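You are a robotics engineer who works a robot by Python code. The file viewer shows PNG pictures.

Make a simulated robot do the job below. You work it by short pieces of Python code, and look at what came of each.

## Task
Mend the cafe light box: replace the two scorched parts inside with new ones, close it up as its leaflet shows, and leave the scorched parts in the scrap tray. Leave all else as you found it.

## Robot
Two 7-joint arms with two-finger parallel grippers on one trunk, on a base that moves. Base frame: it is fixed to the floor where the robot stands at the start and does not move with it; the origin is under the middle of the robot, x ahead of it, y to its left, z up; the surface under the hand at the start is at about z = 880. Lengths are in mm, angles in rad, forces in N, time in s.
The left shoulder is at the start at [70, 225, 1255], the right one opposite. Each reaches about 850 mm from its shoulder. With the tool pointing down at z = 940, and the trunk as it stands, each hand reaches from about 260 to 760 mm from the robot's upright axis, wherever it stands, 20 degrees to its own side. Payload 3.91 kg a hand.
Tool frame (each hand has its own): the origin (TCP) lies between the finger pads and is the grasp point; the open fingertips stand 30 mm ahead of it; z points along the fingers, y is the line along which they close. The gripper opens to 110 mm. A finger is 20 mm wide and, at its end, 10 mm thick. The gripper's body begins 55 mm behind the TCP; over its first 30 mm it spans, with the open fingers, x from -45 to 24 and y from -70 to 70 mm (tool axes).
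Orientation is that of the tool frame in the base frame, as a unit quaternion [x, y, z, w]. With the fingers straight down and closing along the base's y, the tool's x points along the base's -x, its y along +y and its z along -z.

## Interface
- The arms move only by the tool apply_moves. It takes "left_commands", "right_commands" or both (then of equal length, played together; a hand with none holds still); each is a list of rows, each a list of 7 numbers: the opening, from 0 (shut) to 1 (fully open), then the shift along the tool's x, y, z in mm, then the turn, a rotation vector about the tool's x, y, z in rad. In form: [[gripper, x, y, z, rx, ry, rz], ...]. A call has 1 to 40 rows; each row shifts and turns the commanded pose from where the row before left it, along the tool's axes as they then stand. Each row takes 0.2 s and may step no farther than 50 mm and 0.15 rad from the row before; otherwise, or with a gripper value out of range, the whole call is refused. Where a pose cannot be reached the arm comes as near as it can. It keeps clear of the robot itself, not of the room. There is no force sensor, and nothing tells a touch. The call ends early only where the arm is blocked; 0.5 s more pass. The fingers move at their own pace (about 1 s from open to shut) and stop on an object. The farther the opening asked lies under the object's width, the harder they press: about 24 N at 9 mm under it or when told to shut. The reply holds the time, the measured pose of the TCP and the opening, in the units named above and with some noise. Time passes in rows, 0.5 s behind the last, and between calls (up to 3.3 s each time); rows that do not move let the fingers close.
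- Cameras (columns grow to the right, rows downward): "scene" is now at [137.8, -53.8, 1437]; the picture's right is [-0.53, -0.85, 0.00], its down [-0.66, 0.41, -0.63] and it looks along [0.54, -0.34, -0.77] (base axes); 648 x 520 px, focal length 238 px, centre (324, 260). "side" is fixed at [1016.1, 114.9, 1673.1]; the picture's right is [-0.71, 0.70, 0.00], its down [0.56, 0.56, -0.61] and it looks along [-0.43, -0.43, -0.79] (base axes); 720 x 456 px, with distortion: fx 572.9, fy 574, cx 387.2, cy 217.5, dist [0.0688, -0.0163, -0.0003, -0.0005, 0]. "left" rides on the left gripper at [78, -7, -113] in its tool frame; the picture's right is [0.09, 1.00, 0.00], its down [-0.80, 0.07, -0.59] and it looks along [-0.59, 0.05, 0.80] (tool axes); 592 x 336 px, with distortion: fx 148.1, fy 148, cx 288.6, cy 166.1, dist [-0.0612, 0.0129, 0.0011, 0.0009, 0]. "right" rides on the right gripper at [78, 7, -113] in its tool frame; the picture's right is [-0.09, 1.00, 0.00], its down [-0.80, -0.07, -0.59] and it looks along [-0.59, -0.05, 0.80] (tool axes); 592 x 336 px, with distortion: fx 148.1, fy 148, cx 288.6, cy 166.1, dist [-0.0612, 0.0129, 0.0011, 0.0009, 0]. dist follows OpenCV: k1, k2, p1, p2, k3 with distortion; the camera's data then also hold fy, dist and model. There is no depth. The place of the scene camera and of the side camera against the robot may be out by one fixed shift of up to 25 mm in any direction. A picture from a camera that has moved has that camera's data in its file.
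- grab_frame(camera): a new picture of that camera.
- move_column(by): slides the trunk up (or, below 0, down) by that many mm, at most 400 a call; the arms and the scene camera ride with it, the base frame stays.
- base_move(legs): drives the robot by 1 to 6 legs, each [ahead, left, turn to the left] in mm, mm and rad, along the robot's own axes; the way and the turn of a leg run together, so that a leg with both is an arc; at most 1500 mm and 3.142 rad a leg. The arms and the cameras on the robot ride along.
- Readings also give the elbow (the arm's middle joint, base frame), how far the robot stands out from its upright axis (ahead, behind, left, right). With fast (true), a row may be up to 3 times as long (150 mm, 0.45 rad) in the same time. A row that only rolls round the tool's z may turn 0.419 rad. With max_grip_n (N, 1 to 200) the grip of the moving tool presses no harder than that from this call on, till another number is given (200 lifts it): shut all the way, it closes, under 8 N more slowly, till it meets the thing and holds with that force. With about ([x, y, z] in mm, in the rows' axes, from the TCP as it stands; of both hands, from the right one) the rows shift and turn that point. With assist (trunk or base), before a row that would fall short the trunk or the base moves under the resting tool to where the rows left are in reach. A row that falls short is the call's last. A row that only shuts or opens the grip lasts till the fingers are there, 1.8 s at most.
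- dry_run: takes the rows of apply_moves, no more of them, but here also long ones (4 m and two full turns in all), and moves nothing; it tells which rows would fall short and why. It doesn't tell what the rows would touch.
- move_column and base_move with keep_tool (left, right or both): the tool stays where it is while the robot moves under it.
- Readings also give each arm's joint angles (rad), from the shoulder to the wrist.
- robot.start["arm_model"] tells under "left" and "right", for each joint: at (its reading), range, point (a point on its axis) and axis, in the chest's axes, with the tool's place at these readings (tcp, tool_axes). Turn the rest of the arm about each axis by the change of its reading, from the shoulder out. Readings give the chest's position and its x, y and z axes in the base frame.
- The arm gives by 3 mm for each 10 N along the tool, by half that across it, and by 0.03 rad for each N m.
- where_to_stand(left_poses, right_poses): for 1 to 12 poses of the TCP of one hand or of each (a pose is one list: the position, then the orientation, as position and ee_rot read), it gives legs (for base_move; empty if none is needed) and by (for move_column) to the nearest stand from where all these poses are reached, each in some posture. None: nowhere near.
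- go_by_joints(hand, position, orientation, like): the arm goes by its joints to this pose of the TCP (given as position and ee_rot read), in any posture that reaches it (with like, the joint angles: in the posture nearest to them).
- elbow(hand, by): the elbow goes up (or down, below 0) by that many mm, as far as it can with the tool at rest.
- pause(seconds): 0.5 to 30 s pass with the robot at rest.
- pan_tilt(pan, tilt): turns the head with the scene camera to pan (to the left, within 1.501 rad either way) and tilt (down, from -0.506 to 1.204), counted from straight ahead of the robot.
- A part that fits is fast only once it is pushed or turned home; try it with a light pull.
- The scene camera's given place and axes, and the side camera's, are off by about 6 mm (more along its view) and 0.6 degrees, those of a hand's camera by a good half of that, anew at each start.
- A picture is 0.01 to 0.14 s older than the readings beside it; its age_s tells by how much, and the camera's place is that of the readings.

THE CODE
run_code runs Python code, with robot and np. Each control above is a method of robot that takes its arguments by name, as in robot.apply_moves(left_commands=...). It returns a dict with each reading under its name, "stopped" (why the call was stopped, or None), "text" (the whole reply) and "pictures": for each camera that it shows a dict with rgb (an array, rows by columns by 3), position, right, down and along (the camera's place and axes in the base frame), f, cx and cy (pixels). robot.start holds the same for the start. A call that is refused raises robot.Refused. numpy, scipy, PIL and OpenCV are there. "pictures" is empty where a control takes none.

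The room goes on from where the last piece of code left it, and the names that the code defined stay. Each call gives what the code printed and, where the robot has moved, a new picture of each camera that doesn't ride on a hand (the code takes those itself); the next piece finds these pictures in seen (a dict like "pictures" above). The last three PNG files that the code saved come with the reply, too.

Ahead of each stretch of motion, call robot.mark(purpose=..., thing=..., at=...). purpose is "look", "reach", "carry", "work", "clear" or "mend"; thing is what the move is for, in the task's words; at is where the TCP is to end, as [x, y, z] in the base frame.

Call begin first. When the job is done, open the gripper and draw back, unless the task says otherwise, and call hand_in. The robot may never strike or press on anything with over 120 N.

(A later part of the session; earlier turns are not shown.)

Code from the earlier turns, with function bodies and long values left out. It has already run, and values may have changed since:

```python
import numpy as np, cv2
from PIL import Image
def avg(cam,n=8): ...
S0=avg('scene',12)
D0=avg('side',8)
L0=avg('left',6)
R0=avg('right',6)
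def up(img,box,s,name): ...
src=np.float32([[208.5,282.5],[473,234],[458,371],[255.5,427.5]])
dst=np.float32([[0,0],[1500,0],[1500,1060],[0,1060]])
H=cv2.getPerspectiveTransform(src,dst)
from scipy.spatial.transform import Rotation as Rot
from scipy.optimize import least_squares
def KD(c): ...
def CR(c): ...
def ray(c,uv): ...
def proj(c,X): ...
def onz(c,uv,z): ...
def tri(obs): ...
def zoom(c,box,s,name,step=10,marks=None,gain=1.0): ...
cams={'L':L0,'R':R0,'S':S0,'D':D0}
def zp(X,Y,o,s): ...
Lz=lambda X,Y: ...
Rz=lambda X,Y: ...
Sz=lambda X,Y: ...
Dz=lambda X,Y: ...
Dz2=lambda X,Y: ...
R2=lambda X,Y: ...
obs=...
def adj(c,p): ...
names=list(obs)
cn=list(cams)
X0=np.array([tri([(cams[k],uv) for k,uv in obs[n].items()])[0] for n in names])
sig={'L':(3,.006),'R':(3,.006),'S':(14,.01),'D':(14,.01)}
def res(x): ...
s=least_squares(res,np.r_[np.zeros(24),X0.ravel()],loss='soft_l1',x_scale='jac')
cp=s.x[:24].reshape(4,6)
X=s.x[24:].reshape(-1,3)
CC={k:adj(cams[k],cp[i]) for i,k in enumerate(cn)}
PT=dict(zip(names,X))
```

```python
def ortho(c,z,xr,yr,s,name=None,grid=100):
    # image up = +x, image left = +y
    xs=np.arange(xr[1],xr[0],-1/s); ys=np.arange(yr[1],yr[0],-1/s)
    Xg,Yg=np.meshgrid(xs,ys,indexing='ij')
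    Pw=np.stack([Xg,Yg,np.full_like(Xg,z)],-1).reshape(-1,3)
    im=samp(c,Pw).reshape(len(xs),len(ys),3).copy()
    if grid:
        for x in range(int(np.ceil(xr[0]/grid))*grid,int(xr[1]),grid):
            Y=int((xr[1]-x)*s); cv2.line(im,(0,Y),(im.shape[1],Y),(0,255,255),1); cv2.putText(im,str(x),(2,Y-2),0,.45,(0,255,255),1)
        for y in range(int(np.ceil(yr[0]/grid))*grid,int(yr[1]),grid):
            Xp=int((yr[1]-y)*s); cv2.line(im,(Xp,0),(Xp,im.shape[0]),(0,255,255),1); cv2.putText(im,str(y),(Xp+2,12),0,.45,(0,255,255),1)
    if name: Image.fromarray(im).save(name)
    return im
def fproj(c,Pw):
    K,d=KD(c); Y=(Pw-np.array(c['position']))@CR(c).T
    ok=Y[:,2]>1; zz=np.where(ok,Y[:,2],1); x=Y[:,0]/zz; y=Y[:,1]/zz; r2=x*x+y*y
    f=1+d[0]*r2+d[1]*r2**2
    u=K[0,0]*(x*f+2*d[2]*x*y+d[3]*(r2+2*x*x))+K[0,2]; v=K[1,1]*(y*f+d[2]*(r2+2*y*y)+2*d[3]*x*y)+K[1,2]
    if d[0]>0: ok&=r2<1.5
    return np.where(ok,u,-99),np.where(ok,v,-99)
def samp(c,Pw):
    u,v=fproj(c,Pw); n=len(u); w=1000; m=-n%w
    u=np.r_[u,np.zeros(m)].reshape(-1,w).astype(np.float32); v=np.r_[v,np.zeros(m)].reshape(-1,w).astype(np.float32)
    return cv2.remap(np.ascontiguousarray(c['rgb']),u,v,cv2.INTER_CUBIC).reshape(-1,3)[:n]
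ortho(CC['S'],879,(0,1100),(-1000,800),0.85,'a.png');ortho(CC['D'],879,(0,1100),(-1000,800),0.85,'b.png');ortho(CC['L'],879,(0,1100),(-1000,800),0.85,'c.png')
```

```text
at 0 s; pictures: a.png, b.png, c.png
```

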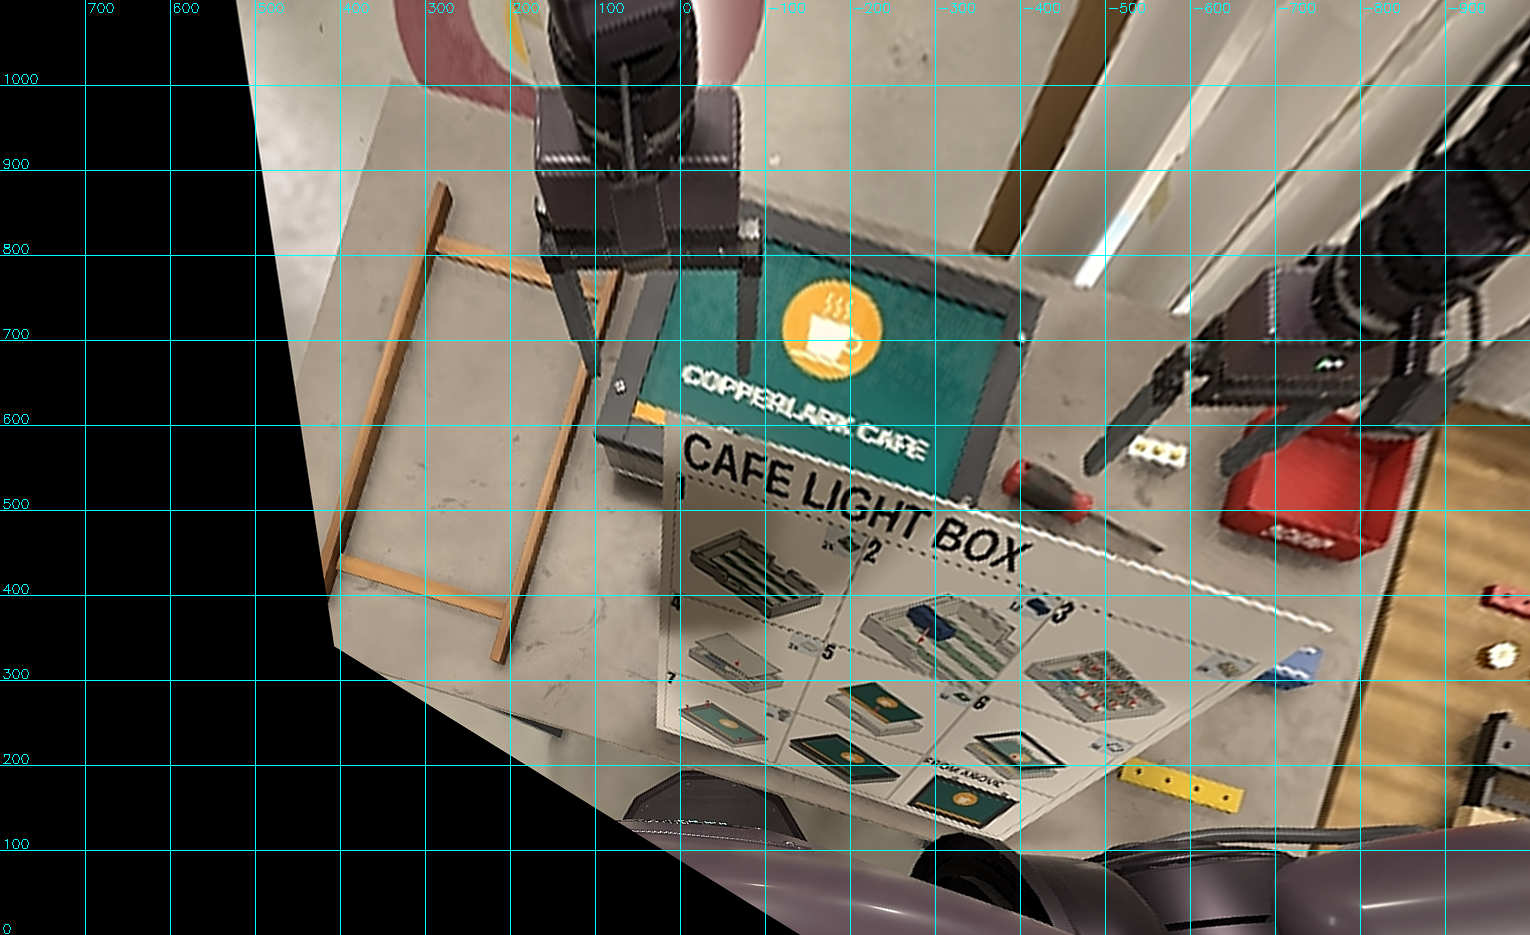

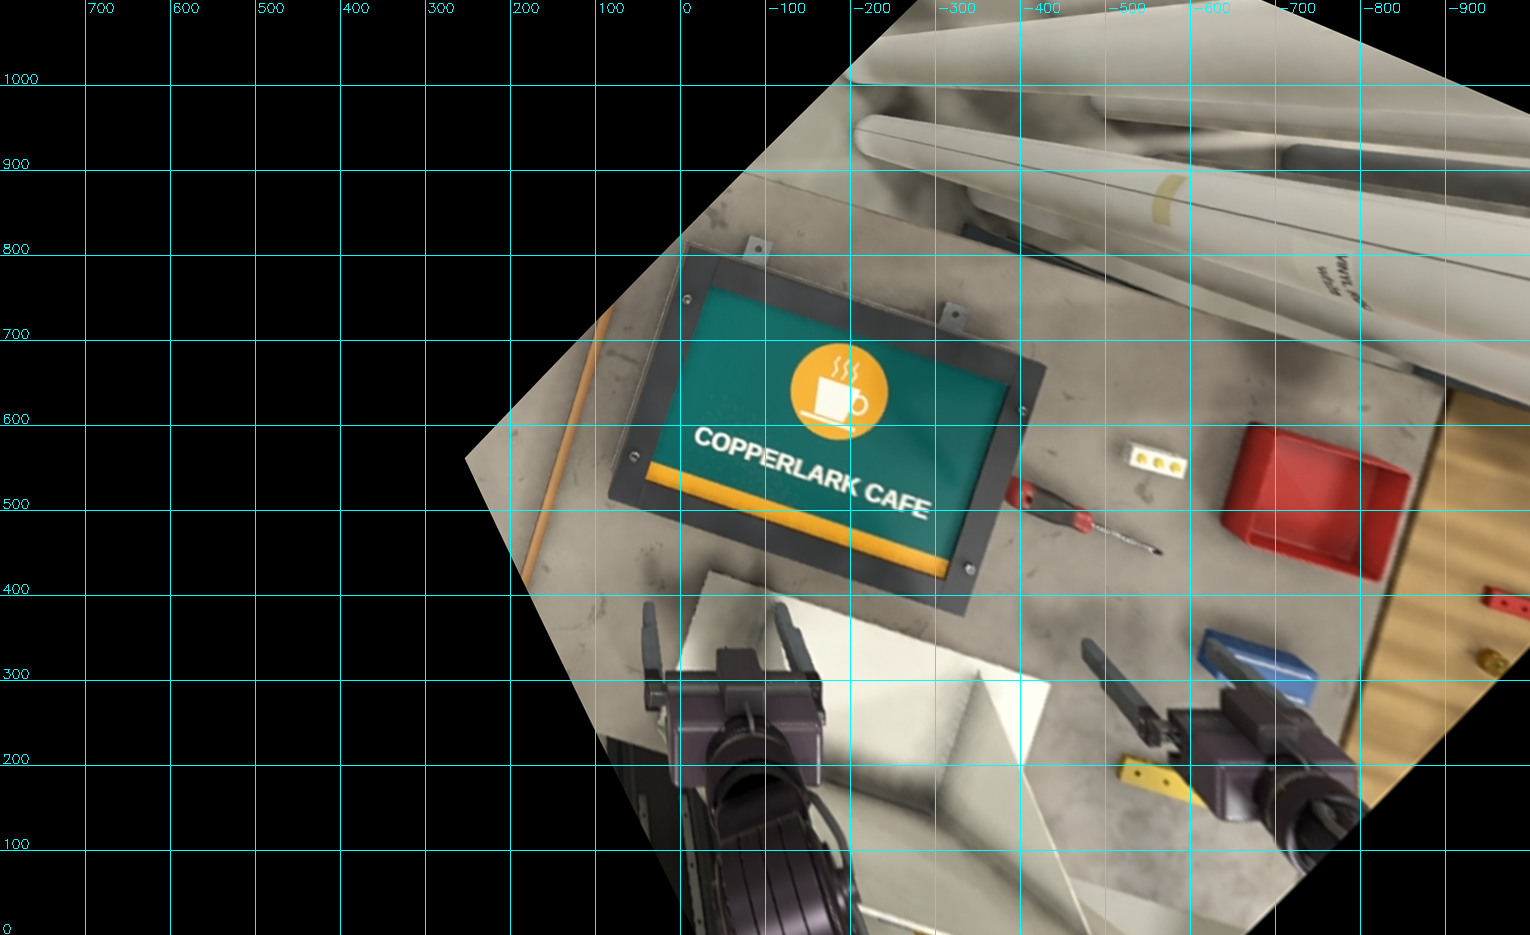

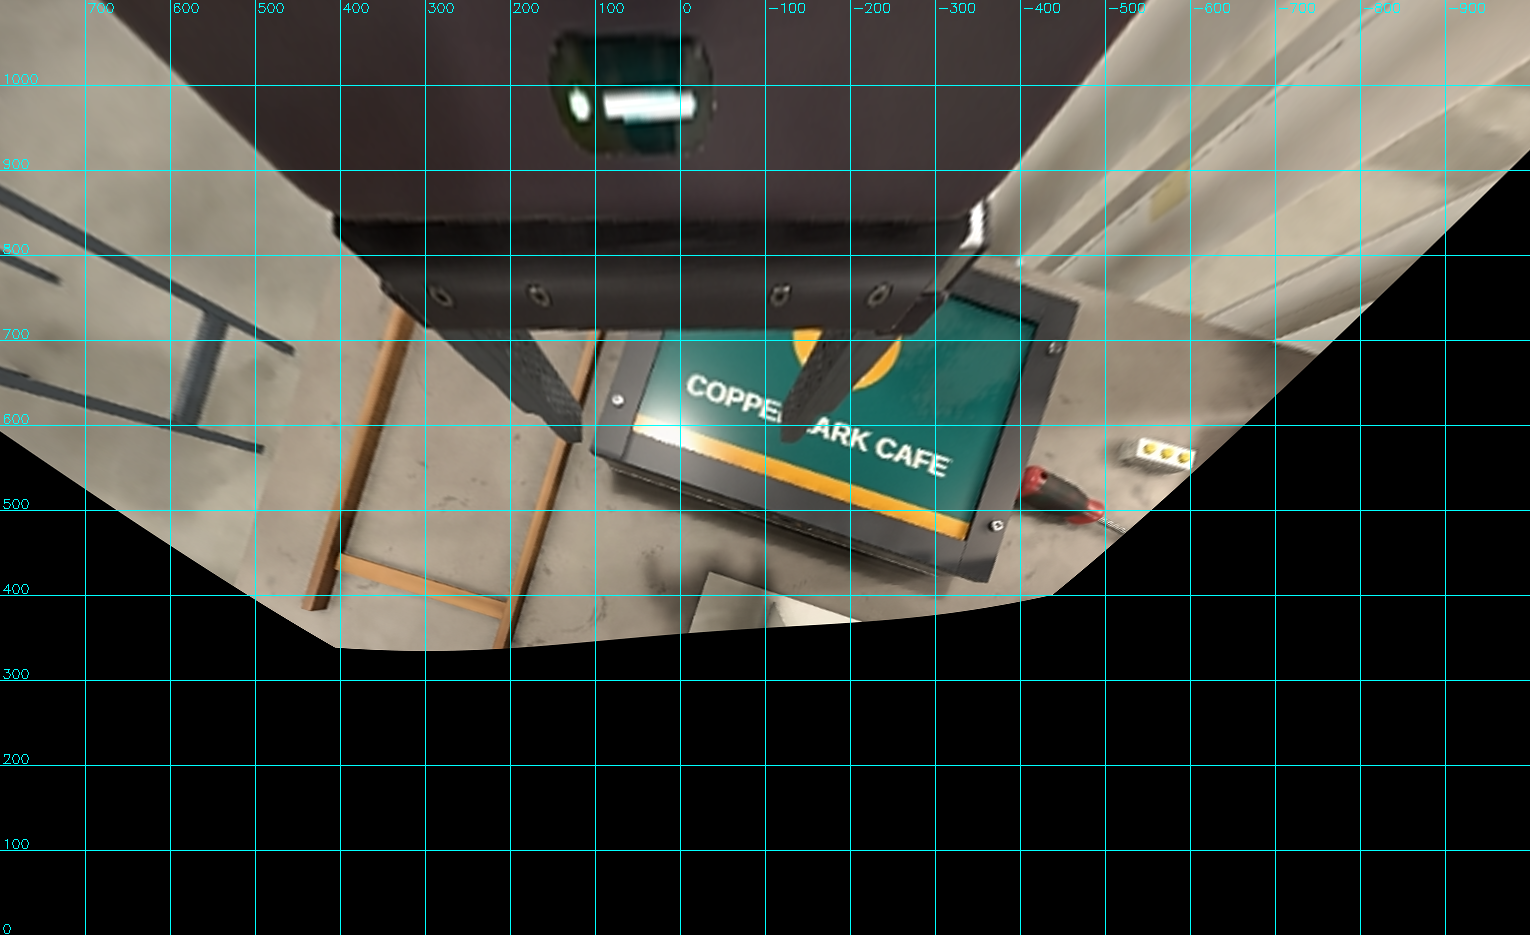

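```python
zoom(S0,(0,235,200,490),5,'a.png',20)
zoom(L0,(300,0,592,200),5,'b.png',20)
a=zoom(L0,(92,66,118,92),16,None,10); b=zoom(R0,(358,116,384,142),16,None,10); c=zoom(D0,(570,338,596,364),16,None,10)
d=zoom(D0,(455,397,481,423),16,None,10); e=zoom(D0,(342,100,368,126),16,None,10); f=zoom(R0,(215,106,241,132),16,None,10)
Image.fromarray(np.vstack([np.hstack([a,b,c]),np.hstack([d,e,f])])).save('c.png')
```

```text
at 0 s; pictures: a.png, b.png, c.png
```

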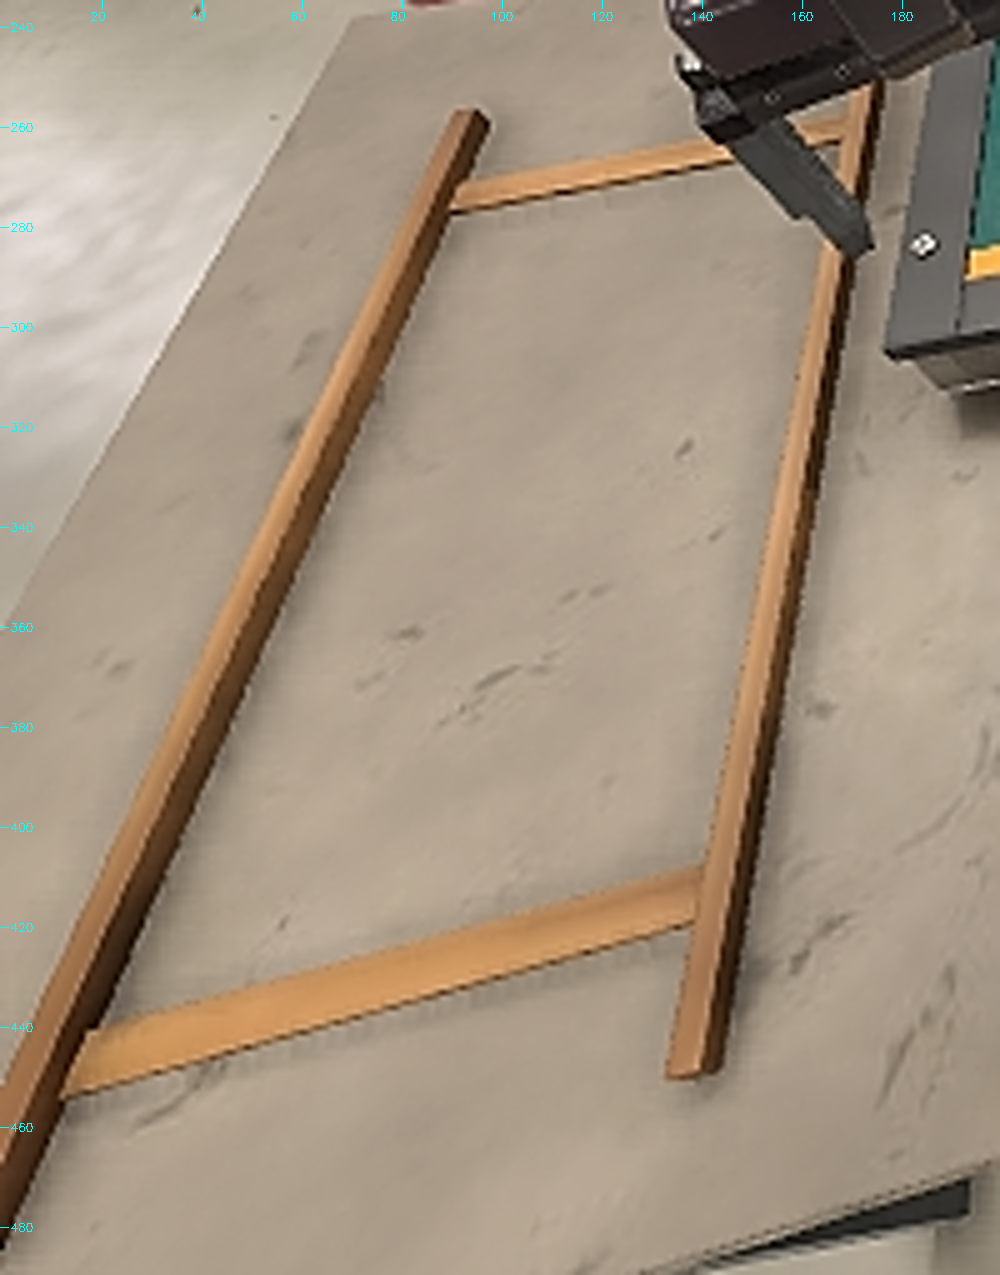

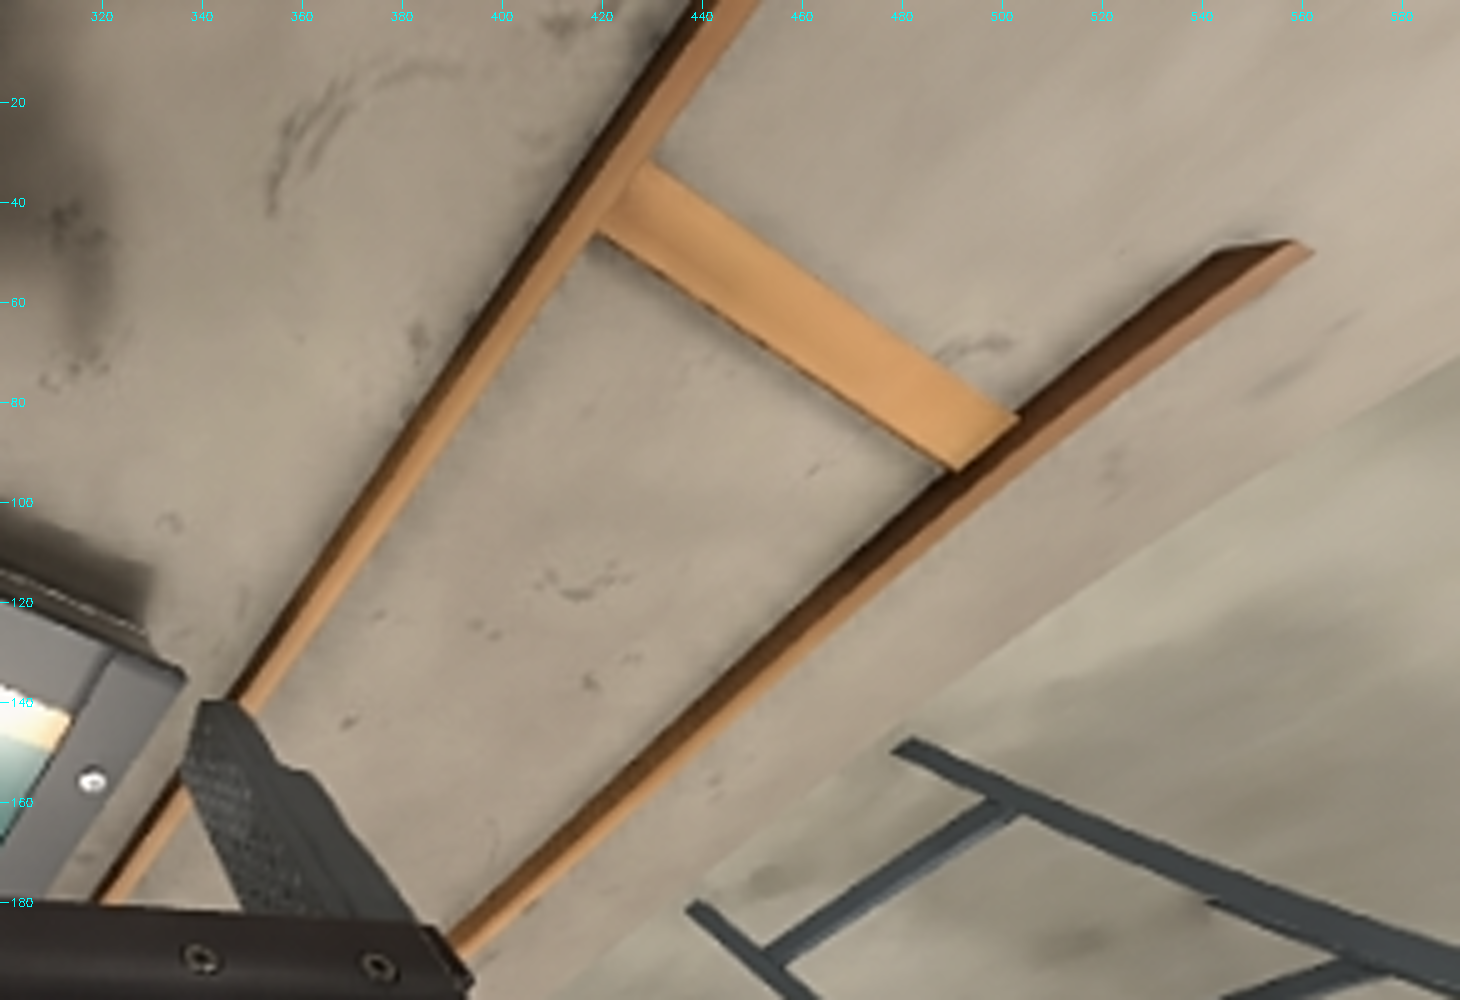

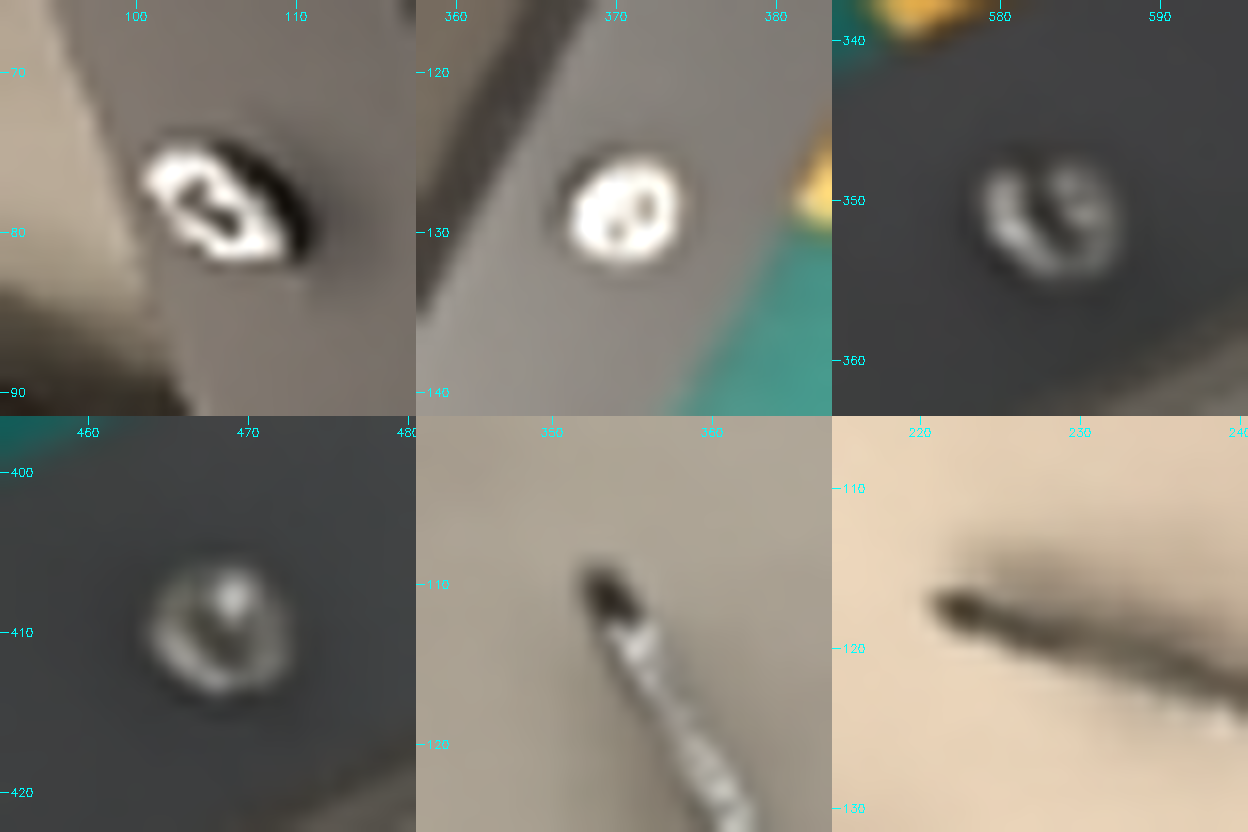

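```python
Sa=lambda X,Y:zp(X,Y,(0,235),5); Lb=lambda X,Y:zp(X,Y,(300,0),5)
BC=np.mean([PT[k] for k in ['sNR','sNL','sFR','sFL']],0); BC[2]=0
th=np.radians(-18.42); ev=np.array([np.cos(th),np.sin(th),0]); eu=np.array([-np.sin(th),np.cos(th),0]); ez=np.array([0,0,1.])
def tob(P): P=np.array(P); return np.array([(P-BC)@ev,(P-BC)@eu,P[2]])
def frb(a,b,z): return BC+a*ev+b*eu+z*ez
print('BC',BC)
for n in names: print(n,tob(PT[n]).round(1))
print('cross near R', tob(tri([(CC['S'],Sa(695,925)),(CC['L'],Lb(655,162))])[0]), )
print('cross near L', tob(tri([(CC['S'],Sa(62,1098)),(CC['L'],Lb(1020,418))])[0]), tob(tri([(CC['S'],Sa(85,1032)),(CC['L'],Lb(958,471))])[0]))
for z in (879,895,900):
    print(z,'L rail near end top',tob(onz(CC['L'],Lb(1295,240),z)),tob(onz(CC['L'],Lb(1315,253),z)),'bottom',tob(onz(CC['L'],Lb(1215,253),z)))
    print(z,'R rail near end top',tob(onz(CC['S'],Sa(667,1077),z)),tob(onz(CC['S'],Sa(700,1072),z)),'bottom',tob(onz(CC['S'],Sa(720,1068),z)))
    print(z,'L rail far end top',tob(onz(CC['S'],Sa(457,110),z)),tob(onz(CC['S'],Sa(477,108),z)),'bottom',tob(onz(CC['S'],Sa(490,125),z)))
print('far L rail end',tri([(CC['S'],Sa(477,108)),(CC['R'],Rz(1072,765))]))
# leaflet
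for uv in ([255.5,427.5],[458,371]): print('leaf bottom',onz(CC['S'],uv,881),tob(onz(CC['S'],uv,881)))
print('leaf top R',tri([(CC['S'],(473,234)),(CC['D'],(499,-2))]))
print('stand corner',tob(onz(CC['D'],(453,104.5),881)),tob(PT['standL']))
zoom(D0,(430,0,720,280),4,'a.png',20)
zoom(R0,(20,0,340,200),4,'b.png',20)
```

```text
BC [ 620.054 -154.306    0.   ]
sNR [ -90.8 -193.2  935.5]
sNL [-90.8 193.3 934.5]
sFR [  91.  -193.1  935.1]
sFL [ 90.6 193.  934.2]
cNR [-144.6 -205.1  931.5]
cNL [-145.2  205.1  931.6]
cFR [ 143.9 -205.5  929.8]
cFL [146.1 206.  929.3]
bandR [ -93.4 -171.5  929.2]
bandL [-93.8 173.6 928.4]
tip [ -31.3 -442.4  882.4]
neck [ -25.5 -340.8  894.8]
led1 [  72.6 -415.8  890.6]
led2 [  71.3 -396.2  890.3]
led3 [  69.5 -376.2  890.1]
standL [-220.3   54.2  878.5]
cross near R [-351.342  269.748  878.034]
cross near L [-356.094  469.798  880.332] [-336.647  472.102  879.677]
879 L rail near end top [-412.672  484.913  879.   ] [-412.962  495.441  879.   ] bottom [-404.022  467.578  879.   ]
879 R rail near end top [-398.544  265.474  879.   ] [-399.721  254.433  879.   ] bottom [-400.143  247.78   879.   ]
879 L rail far end top [114.739 500.473 879.   ] [113.816 489.628 879.   ] bottom [ 97.818 477.729 879.   ]
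895 L rail near end top [-402.998  464.032  895.   ] [-403.274  474.028  895.   ] bottom [-394.785  447.574  895.   ]
895 R rail near end top [-400.914  255.884  895.   ] [-402.057  245.167  895.   ] bottom [-402.467  238.71   895.   ]
895 L rail far end top [ 97.279 483.974 895.   ] [ 96.383 473.448 895.   ] bottom [ 80.855 461.898 895.   ]
900 L rail near end top [-399.975  457.507  900.   ] [-400.246  467.336  900.   ] bottom [-391.899  441.323  900.   ]
900 R rail near end top [-401.655  252.887  900.   ] [-402.787  242.272  900.   ] bottom [-403.193  235.876  900.   ]
900 L rail far end top [ 91.822 478.818 900.   ] [ 90.935 468.392 900.   ] bottom [ 75.554 456.952 900.   ]
far L rail end (array([870.034, 268.427, 888.577]), [array([-0., -0.]), array([-0., -0.])])
leaf bottom [242.188  25.867 881.   ] [-415.437   51.545  881.   ]
leaf bottom [ 108.978 -378.008  881.   ] [-414.206 -373.73   881.   ]
leaf top R (array([ 256.604, -403.048, 1132.354]), [array([-11.1,   8.6]), array([ -3.5, -12.6])])
stand corner [-219.495 -365.09   881.   ] [-220.275   54.157  878.521]
at 0 s; pictures: a.png, b.png
```

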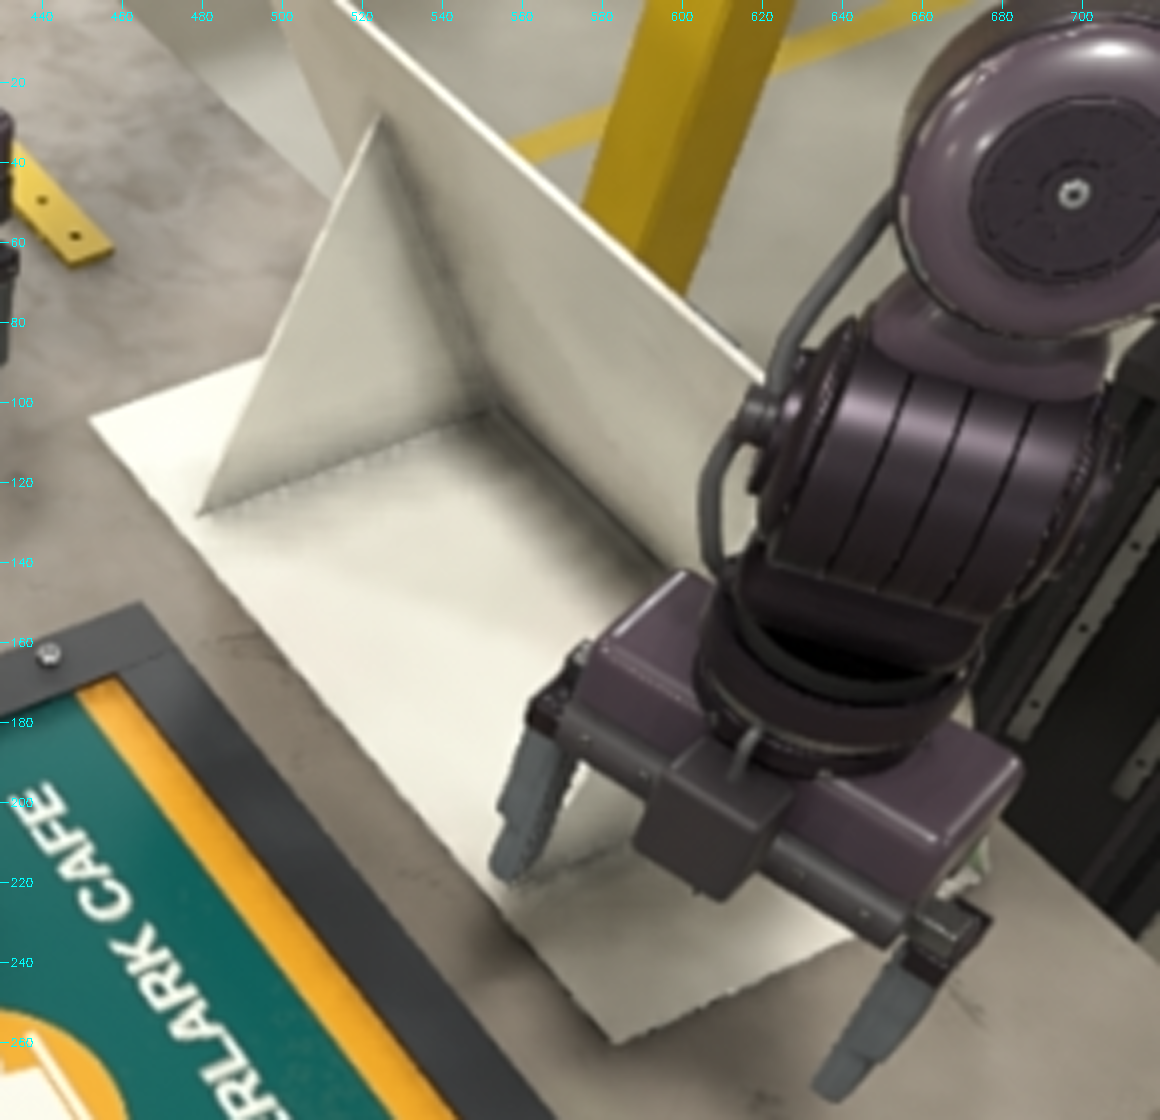

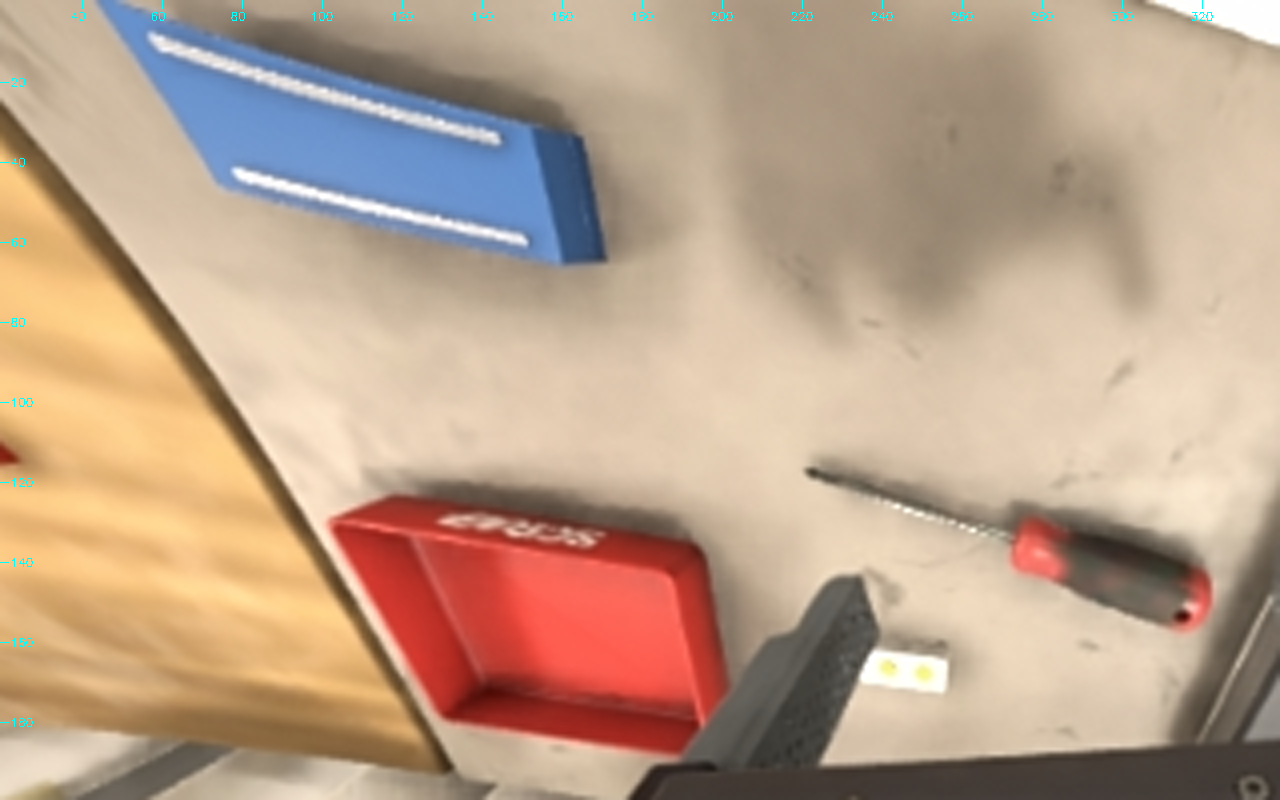

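```python
import time
AM=robot.start['arm_model']
def rv(v): return Rot.from_rotvec(v).as_matrix()
def rod(a,t):
    K=np.array([[0,-a[2],a[1]],[a[2],0,-a[0]],[-a[1],a[0],0]]); return np.eye(3)+np.sin(t)*K+(1-np.cos(t))*K@K
MD={}
for h in AM:
    m=AM[h]; ax=np.array(m['axis']); ax/=np.linalg.norm(ax,axis=1)[:,None]
    U,_,Vt=np.linalg.svd(np.array(m['tool_axes']).T)
    MD[h]=dict(at=np.array(m['at']),rng=np.array(m['range']),pt=np.array(m['point']),ax=ax,tcp=np.array(m['tcp']),R=U@Vt)
def fk(h,q,ch=(np.zeros(3),np.eye(3))):
    m=MD[h]; Rr=ch[1].copy(); t=np.array(ch[0],float); pts=[];axs=[]
    for i in range(7):
        pts.append(Rr@m['pt'][i]+t); axs.append(Rr@m['ax'][i])
        Ri=rod(m['ax'][i],q[i]-m['at'][i]); t=t+Rr@(m['pt'][i]-Ri@m['pt'][i]); Rr=Rr@Ri
    return Rr@m['tcp']+t,Rr@m['R'],np.array(pts),np.array(axs)
def ik(h,p,Rt,q0,ch,it=80,mg=0.03):
    m=MD[h]; q=np.array(q0,float); lo=m['rng'][:,0]+mg; hi=m['rng'][:,1]-mg
    for k in range(it):
        P_,R_,pts,axs=fk(h,q,ch)
        e=np.r_[(p-P_)/300,Rot.from_matrix(Rt@R_.T).as_rotvec()]
        if np.linalg.norm(e)<2e-4: break
        J=np.vstack([np.cross(axs,P_-pts).T/300,axs.T]); w=np.ones(7)
        for _ in range(2):
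            Jw=J*w; dq=w*(Jw.T@np.linalg.solve(Jw@Jw.T+2e-3*np.eye(6),e))
            w=np.where(((q<=lo+1e-6)&(dq<0))|((q>=hi-1e-6)&(dq>0)),0,w)
        dq*=min(1,0.3/max(1e-9,np.abs(dq).max())); q=np.clip(q+dq,lo,hi)
    return q,np.linalg.norm(e[:3])*300,np.linalg.norm(e[3:])
def chest(a0,b0,phi,z=1256):
    p=frb(a0,b0,z); Rz_=rv([0,0,th+phi]); return p+Rz_@np.array([6.,0,0]),Rz_
rs=[robot.grab_frame(camera='left') for i in range(10)]
print(rs[0].keys())
for k in ['left_position','left_ee_rot','right_position','left_finger_gap','robot x, y, heading']:
    if k in rs[0]: print(k,np.mean([r[k] for r in rs],0),np.std([r[k] for r in rs],0))
print(np.std([r['pictures']['left']['position'] for r in rs],0),np.std([r['pictures']['left']['along'] for r in rs],0))
# leaflet top
for uv,b in (((208.5,282.5),52.5),((473,234),-370)):
    o,v=ray(CC['S'],uv); t=(b-(o-BC)@eu)/(v@eu); print('leaf top',tob(o+v*t))
print('gusset foot',tob(onz(CC['D'],zp(197,515,(430,0),4),881)),tob(onz(CC['D'],zp(515,885,(430,0),4),881)),'root',tob(onz(CC['D'],zp(492,408,(430,0),4),881)))
o,v=ray(CC['D'],zp(380,118,(430,0),4)); t=(-295-(o-BC)@eu)/(v@eu); print('gusset top',tob(o+v*t))
print('table front',tob(onz(CC['S'],(130,489),879)),tob(onz(CC['S'],(400,404),879)))
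print('table left',tob(onz(CC['L'],Lb(1459,358),879)),tob(onz(CC['S'],Sa(355,18),879)))
print('leg',tob(onz(CC['S'],(193,474),0)))
print('robot',tob([0,0,0]))
```

```text
dict_keys(['stopped', 'text', 'taken', 'pictures'])
[0. 0. 0.] [0. 0. 0.]
leaf top [-261.682   52.5   1142.183]
leaf top [-260.723 -370.    1142.886]
gusset foot [-229.855 -282.736  881.   ] [-231.086  -28.931  881.   ] root [-403.518 -281.495  881.   ]
gusset top [-300.551 -295.    1072.55 ]
table front [-452.066  257.291  879.   ] [-442.048 -227.756  879.   ]
table left [-413.018  580.138  879.   ] [212.43  589.722 879.   ]
leg [-419.956  512.752    0.   ]
robot [-637.044  -49.524    0.   ]
at 0 s; pictures: none, as the robot has not moved
```

```python
rs=[];ps=[]
for i in range(5):
    rs.append(robot.pause(seconds=0.5)); ps.append(robot.grab_frame(camera='left')['pictures']['left'])
print(rs[0]['text'])
for k in ['left_position','left_ee_rot','right_position','right_ee_rot','left_finger_gap','robot x, y, heading','left_joint angles','chest position']:
    print(k,np.mean([r[k] for r in rs],0),np.std([r[k] for r in rs],0))
for r,p in zip(rs,ps):
    Rt=Rot.from_quat(r['left_ee_rot']).as_matrix()
    print(p['position'],r['left_position'],Rt.T@(p['position']-r['left_position']),Rt.T@p['along'],Rt.T@p['right'])
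d=robot.dry_run(right_commands=[[0.5,-40,0,100,0,0,-1.2]])
print(d)
```

```text
clock: 0.5
left_position: [511.7, -8.8, 1076.2]
left_ee_rot: [0.0, 1.0, 0.001, -0.001]
left_finger_gap: 109.9
left_joint angles: [1.937, 0.106, -1.81, 1.344, -1.463, 0.396, 2.786]
left_elbow: [351.5, 239.0, 1357.2]
right_position: [451.8, -435.9, 1044.4]
right_ee_rot: [0.0, 1.0, 0.001, 0.0]
right_finger_gap: 110.0
right_joint angles: [-0.483, 2.189, 0.225, 1.751, -1.129, 0.468, 2.08]
right_elbow: [169.2, -464.6, 1403.4]
trunk travel left (down, up): [-750.0, 190.0]
robot x, y, heading: [-2.1, 0.5, 0.0]
stands out: [560.0, 265.0, 305.0, 546.0]
chest position: [5.6, -2.0, 1256.0]
chest axes: [[1.0, 0.0, -0.0042], [0.0, 1.0, 0.002], [0.0042, -0.002, 1.0]]
head pan, tilt: [-0.557, 0.88]
left_position [ 511.78   -8.8  1076.22] [0.04 0.   0.04]
left_ee_rot [ 0.     1.     0.001 -0.001] [0. 0. 0. 0.]
right_position [ 451.88 -435.88 1044.48] [0.04 0.04 0.04]
right_ee_rot [0.    1.    0.002 0.   ] [0. 0. 0. 0.]
left_finger_gap 109.9 0.0
robot x, y, heading [-2.1  0.5  0. ] [0. 0. 0.]
left_joint angles [ 1.937  0.106 -1.81   1.344 -1.463  0.396  2.786] [0. 0. 0. 0. 0. 0. 0.]
chest position [   5.6    -1.92 1256.  ] [0.   0.04 0.  ]
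[ 433.5  -17.3 1187.8] [511.7, -8.8, 1076.2] [  78.423   -8.277 -111.46 ] [-0.591  0.052  0.805] [ 0.087  0.996 -0.001]
[ 433.6  -17.3 1187.9] [511.8, -8.8, 1076.3] [  78.423   -8.277 -111.46 ] [-0.592  0.052  0.805] [ 0.087  0.996 -0.   ]
[ 433.6  -17.3 1187.9] [511.8, -8.8, 1076.2] [  78.423   -8.277 -111.56 ] [-0.592  0.052  0.805] [ 0.087  0.996 -0.   ]
[ 433.6  -17.3 1187.8] [511.8, -8.8, 1076.2] [  78.423   -8.277 -111.46 ] [-0.592  0.052  0.805] [ 0.087  0.996 -0.   ]
[ 433.6  -17.3 1187.8] [511.8, -8.8, 1076.2] [  78.423   -8.277 -111.46 ] [-0.592  0.052  0.805] [ 0.087  0.996 -0.   ]
{'stopped': None, 'text': 'every row is in reach', 'every row is in reach': '', 'pictures': {}}
at 3 s; pictures: scene, side
```

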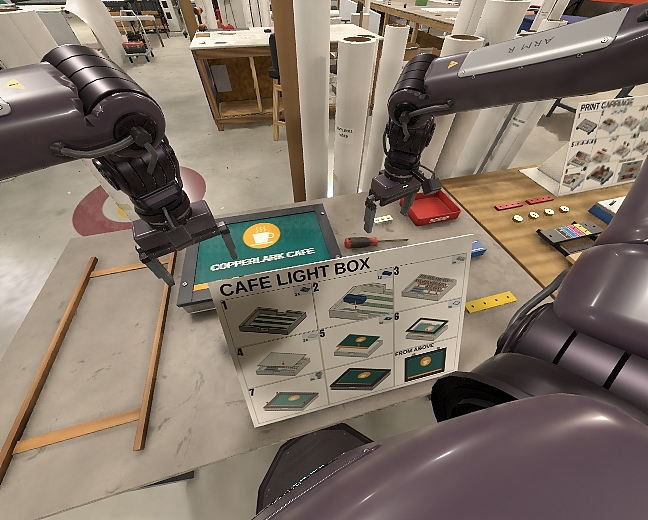

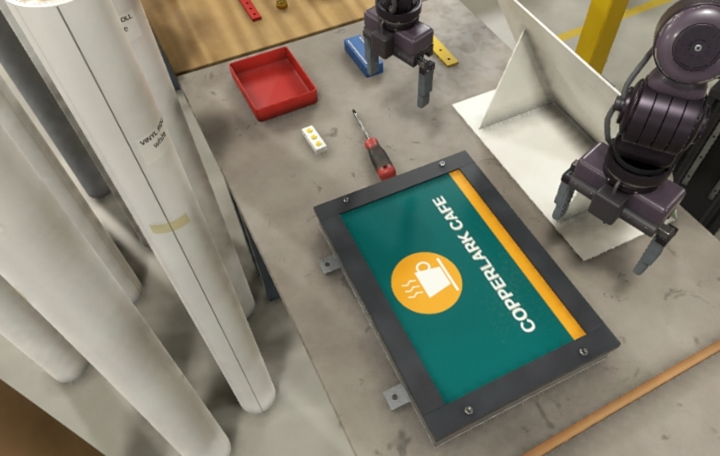

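```python
ST=rs[-1]
def pose(r,h): return np.array(r[h+'_position'],float),Rot.from_quat(r[h+'_ee_rot']).as_matrix()
L1=avg('left',4); R1=avg('right',4)
def fpts(g=55):
    return np.array([[x,s*y,30] for s in (-1,1) for x in (-10,10) for y in (g,g+10)]+[[x,s*g,0] for s in (-1,1) for x in (-10,10)],float)
ims=[]
for h,c in (('left',L1),('right',R1)):
    p,Rt=pose(ST,h); ims.append(zoom(c,(180,120,410,215),6,None,10,marks=proj(c,p+fpts()@Rt.T),gain=1.6))
Image.fromarray(np.vstack(ims)).save('a.png')
ims=[]
for h,box in (('left',(540,160,690,290)),('right',(330,0,480,130))):
    p,Rt=pose(ST,h); ims.append(zoom(D0,box,5,None,10,marks=proj(CC['D'],p+fpts()@Rt.T),gain=1.3))
ims2=[]
for h,box in (('left',(110,170,260,300)),('right',(320,140,470,270))):
    p,Rt=pose(ST,h); ims2.append(zoom(S0,box,5,None,10,marks=proj(CC['S'],p+fpts()@Rt.T),gain=1.3))
Image.fromarray(np.vstack([np.hstack(ims),np.hstack(ims2)])).save('b.png')
```

```text
at 3 s; pictures: a.png, b.png
```

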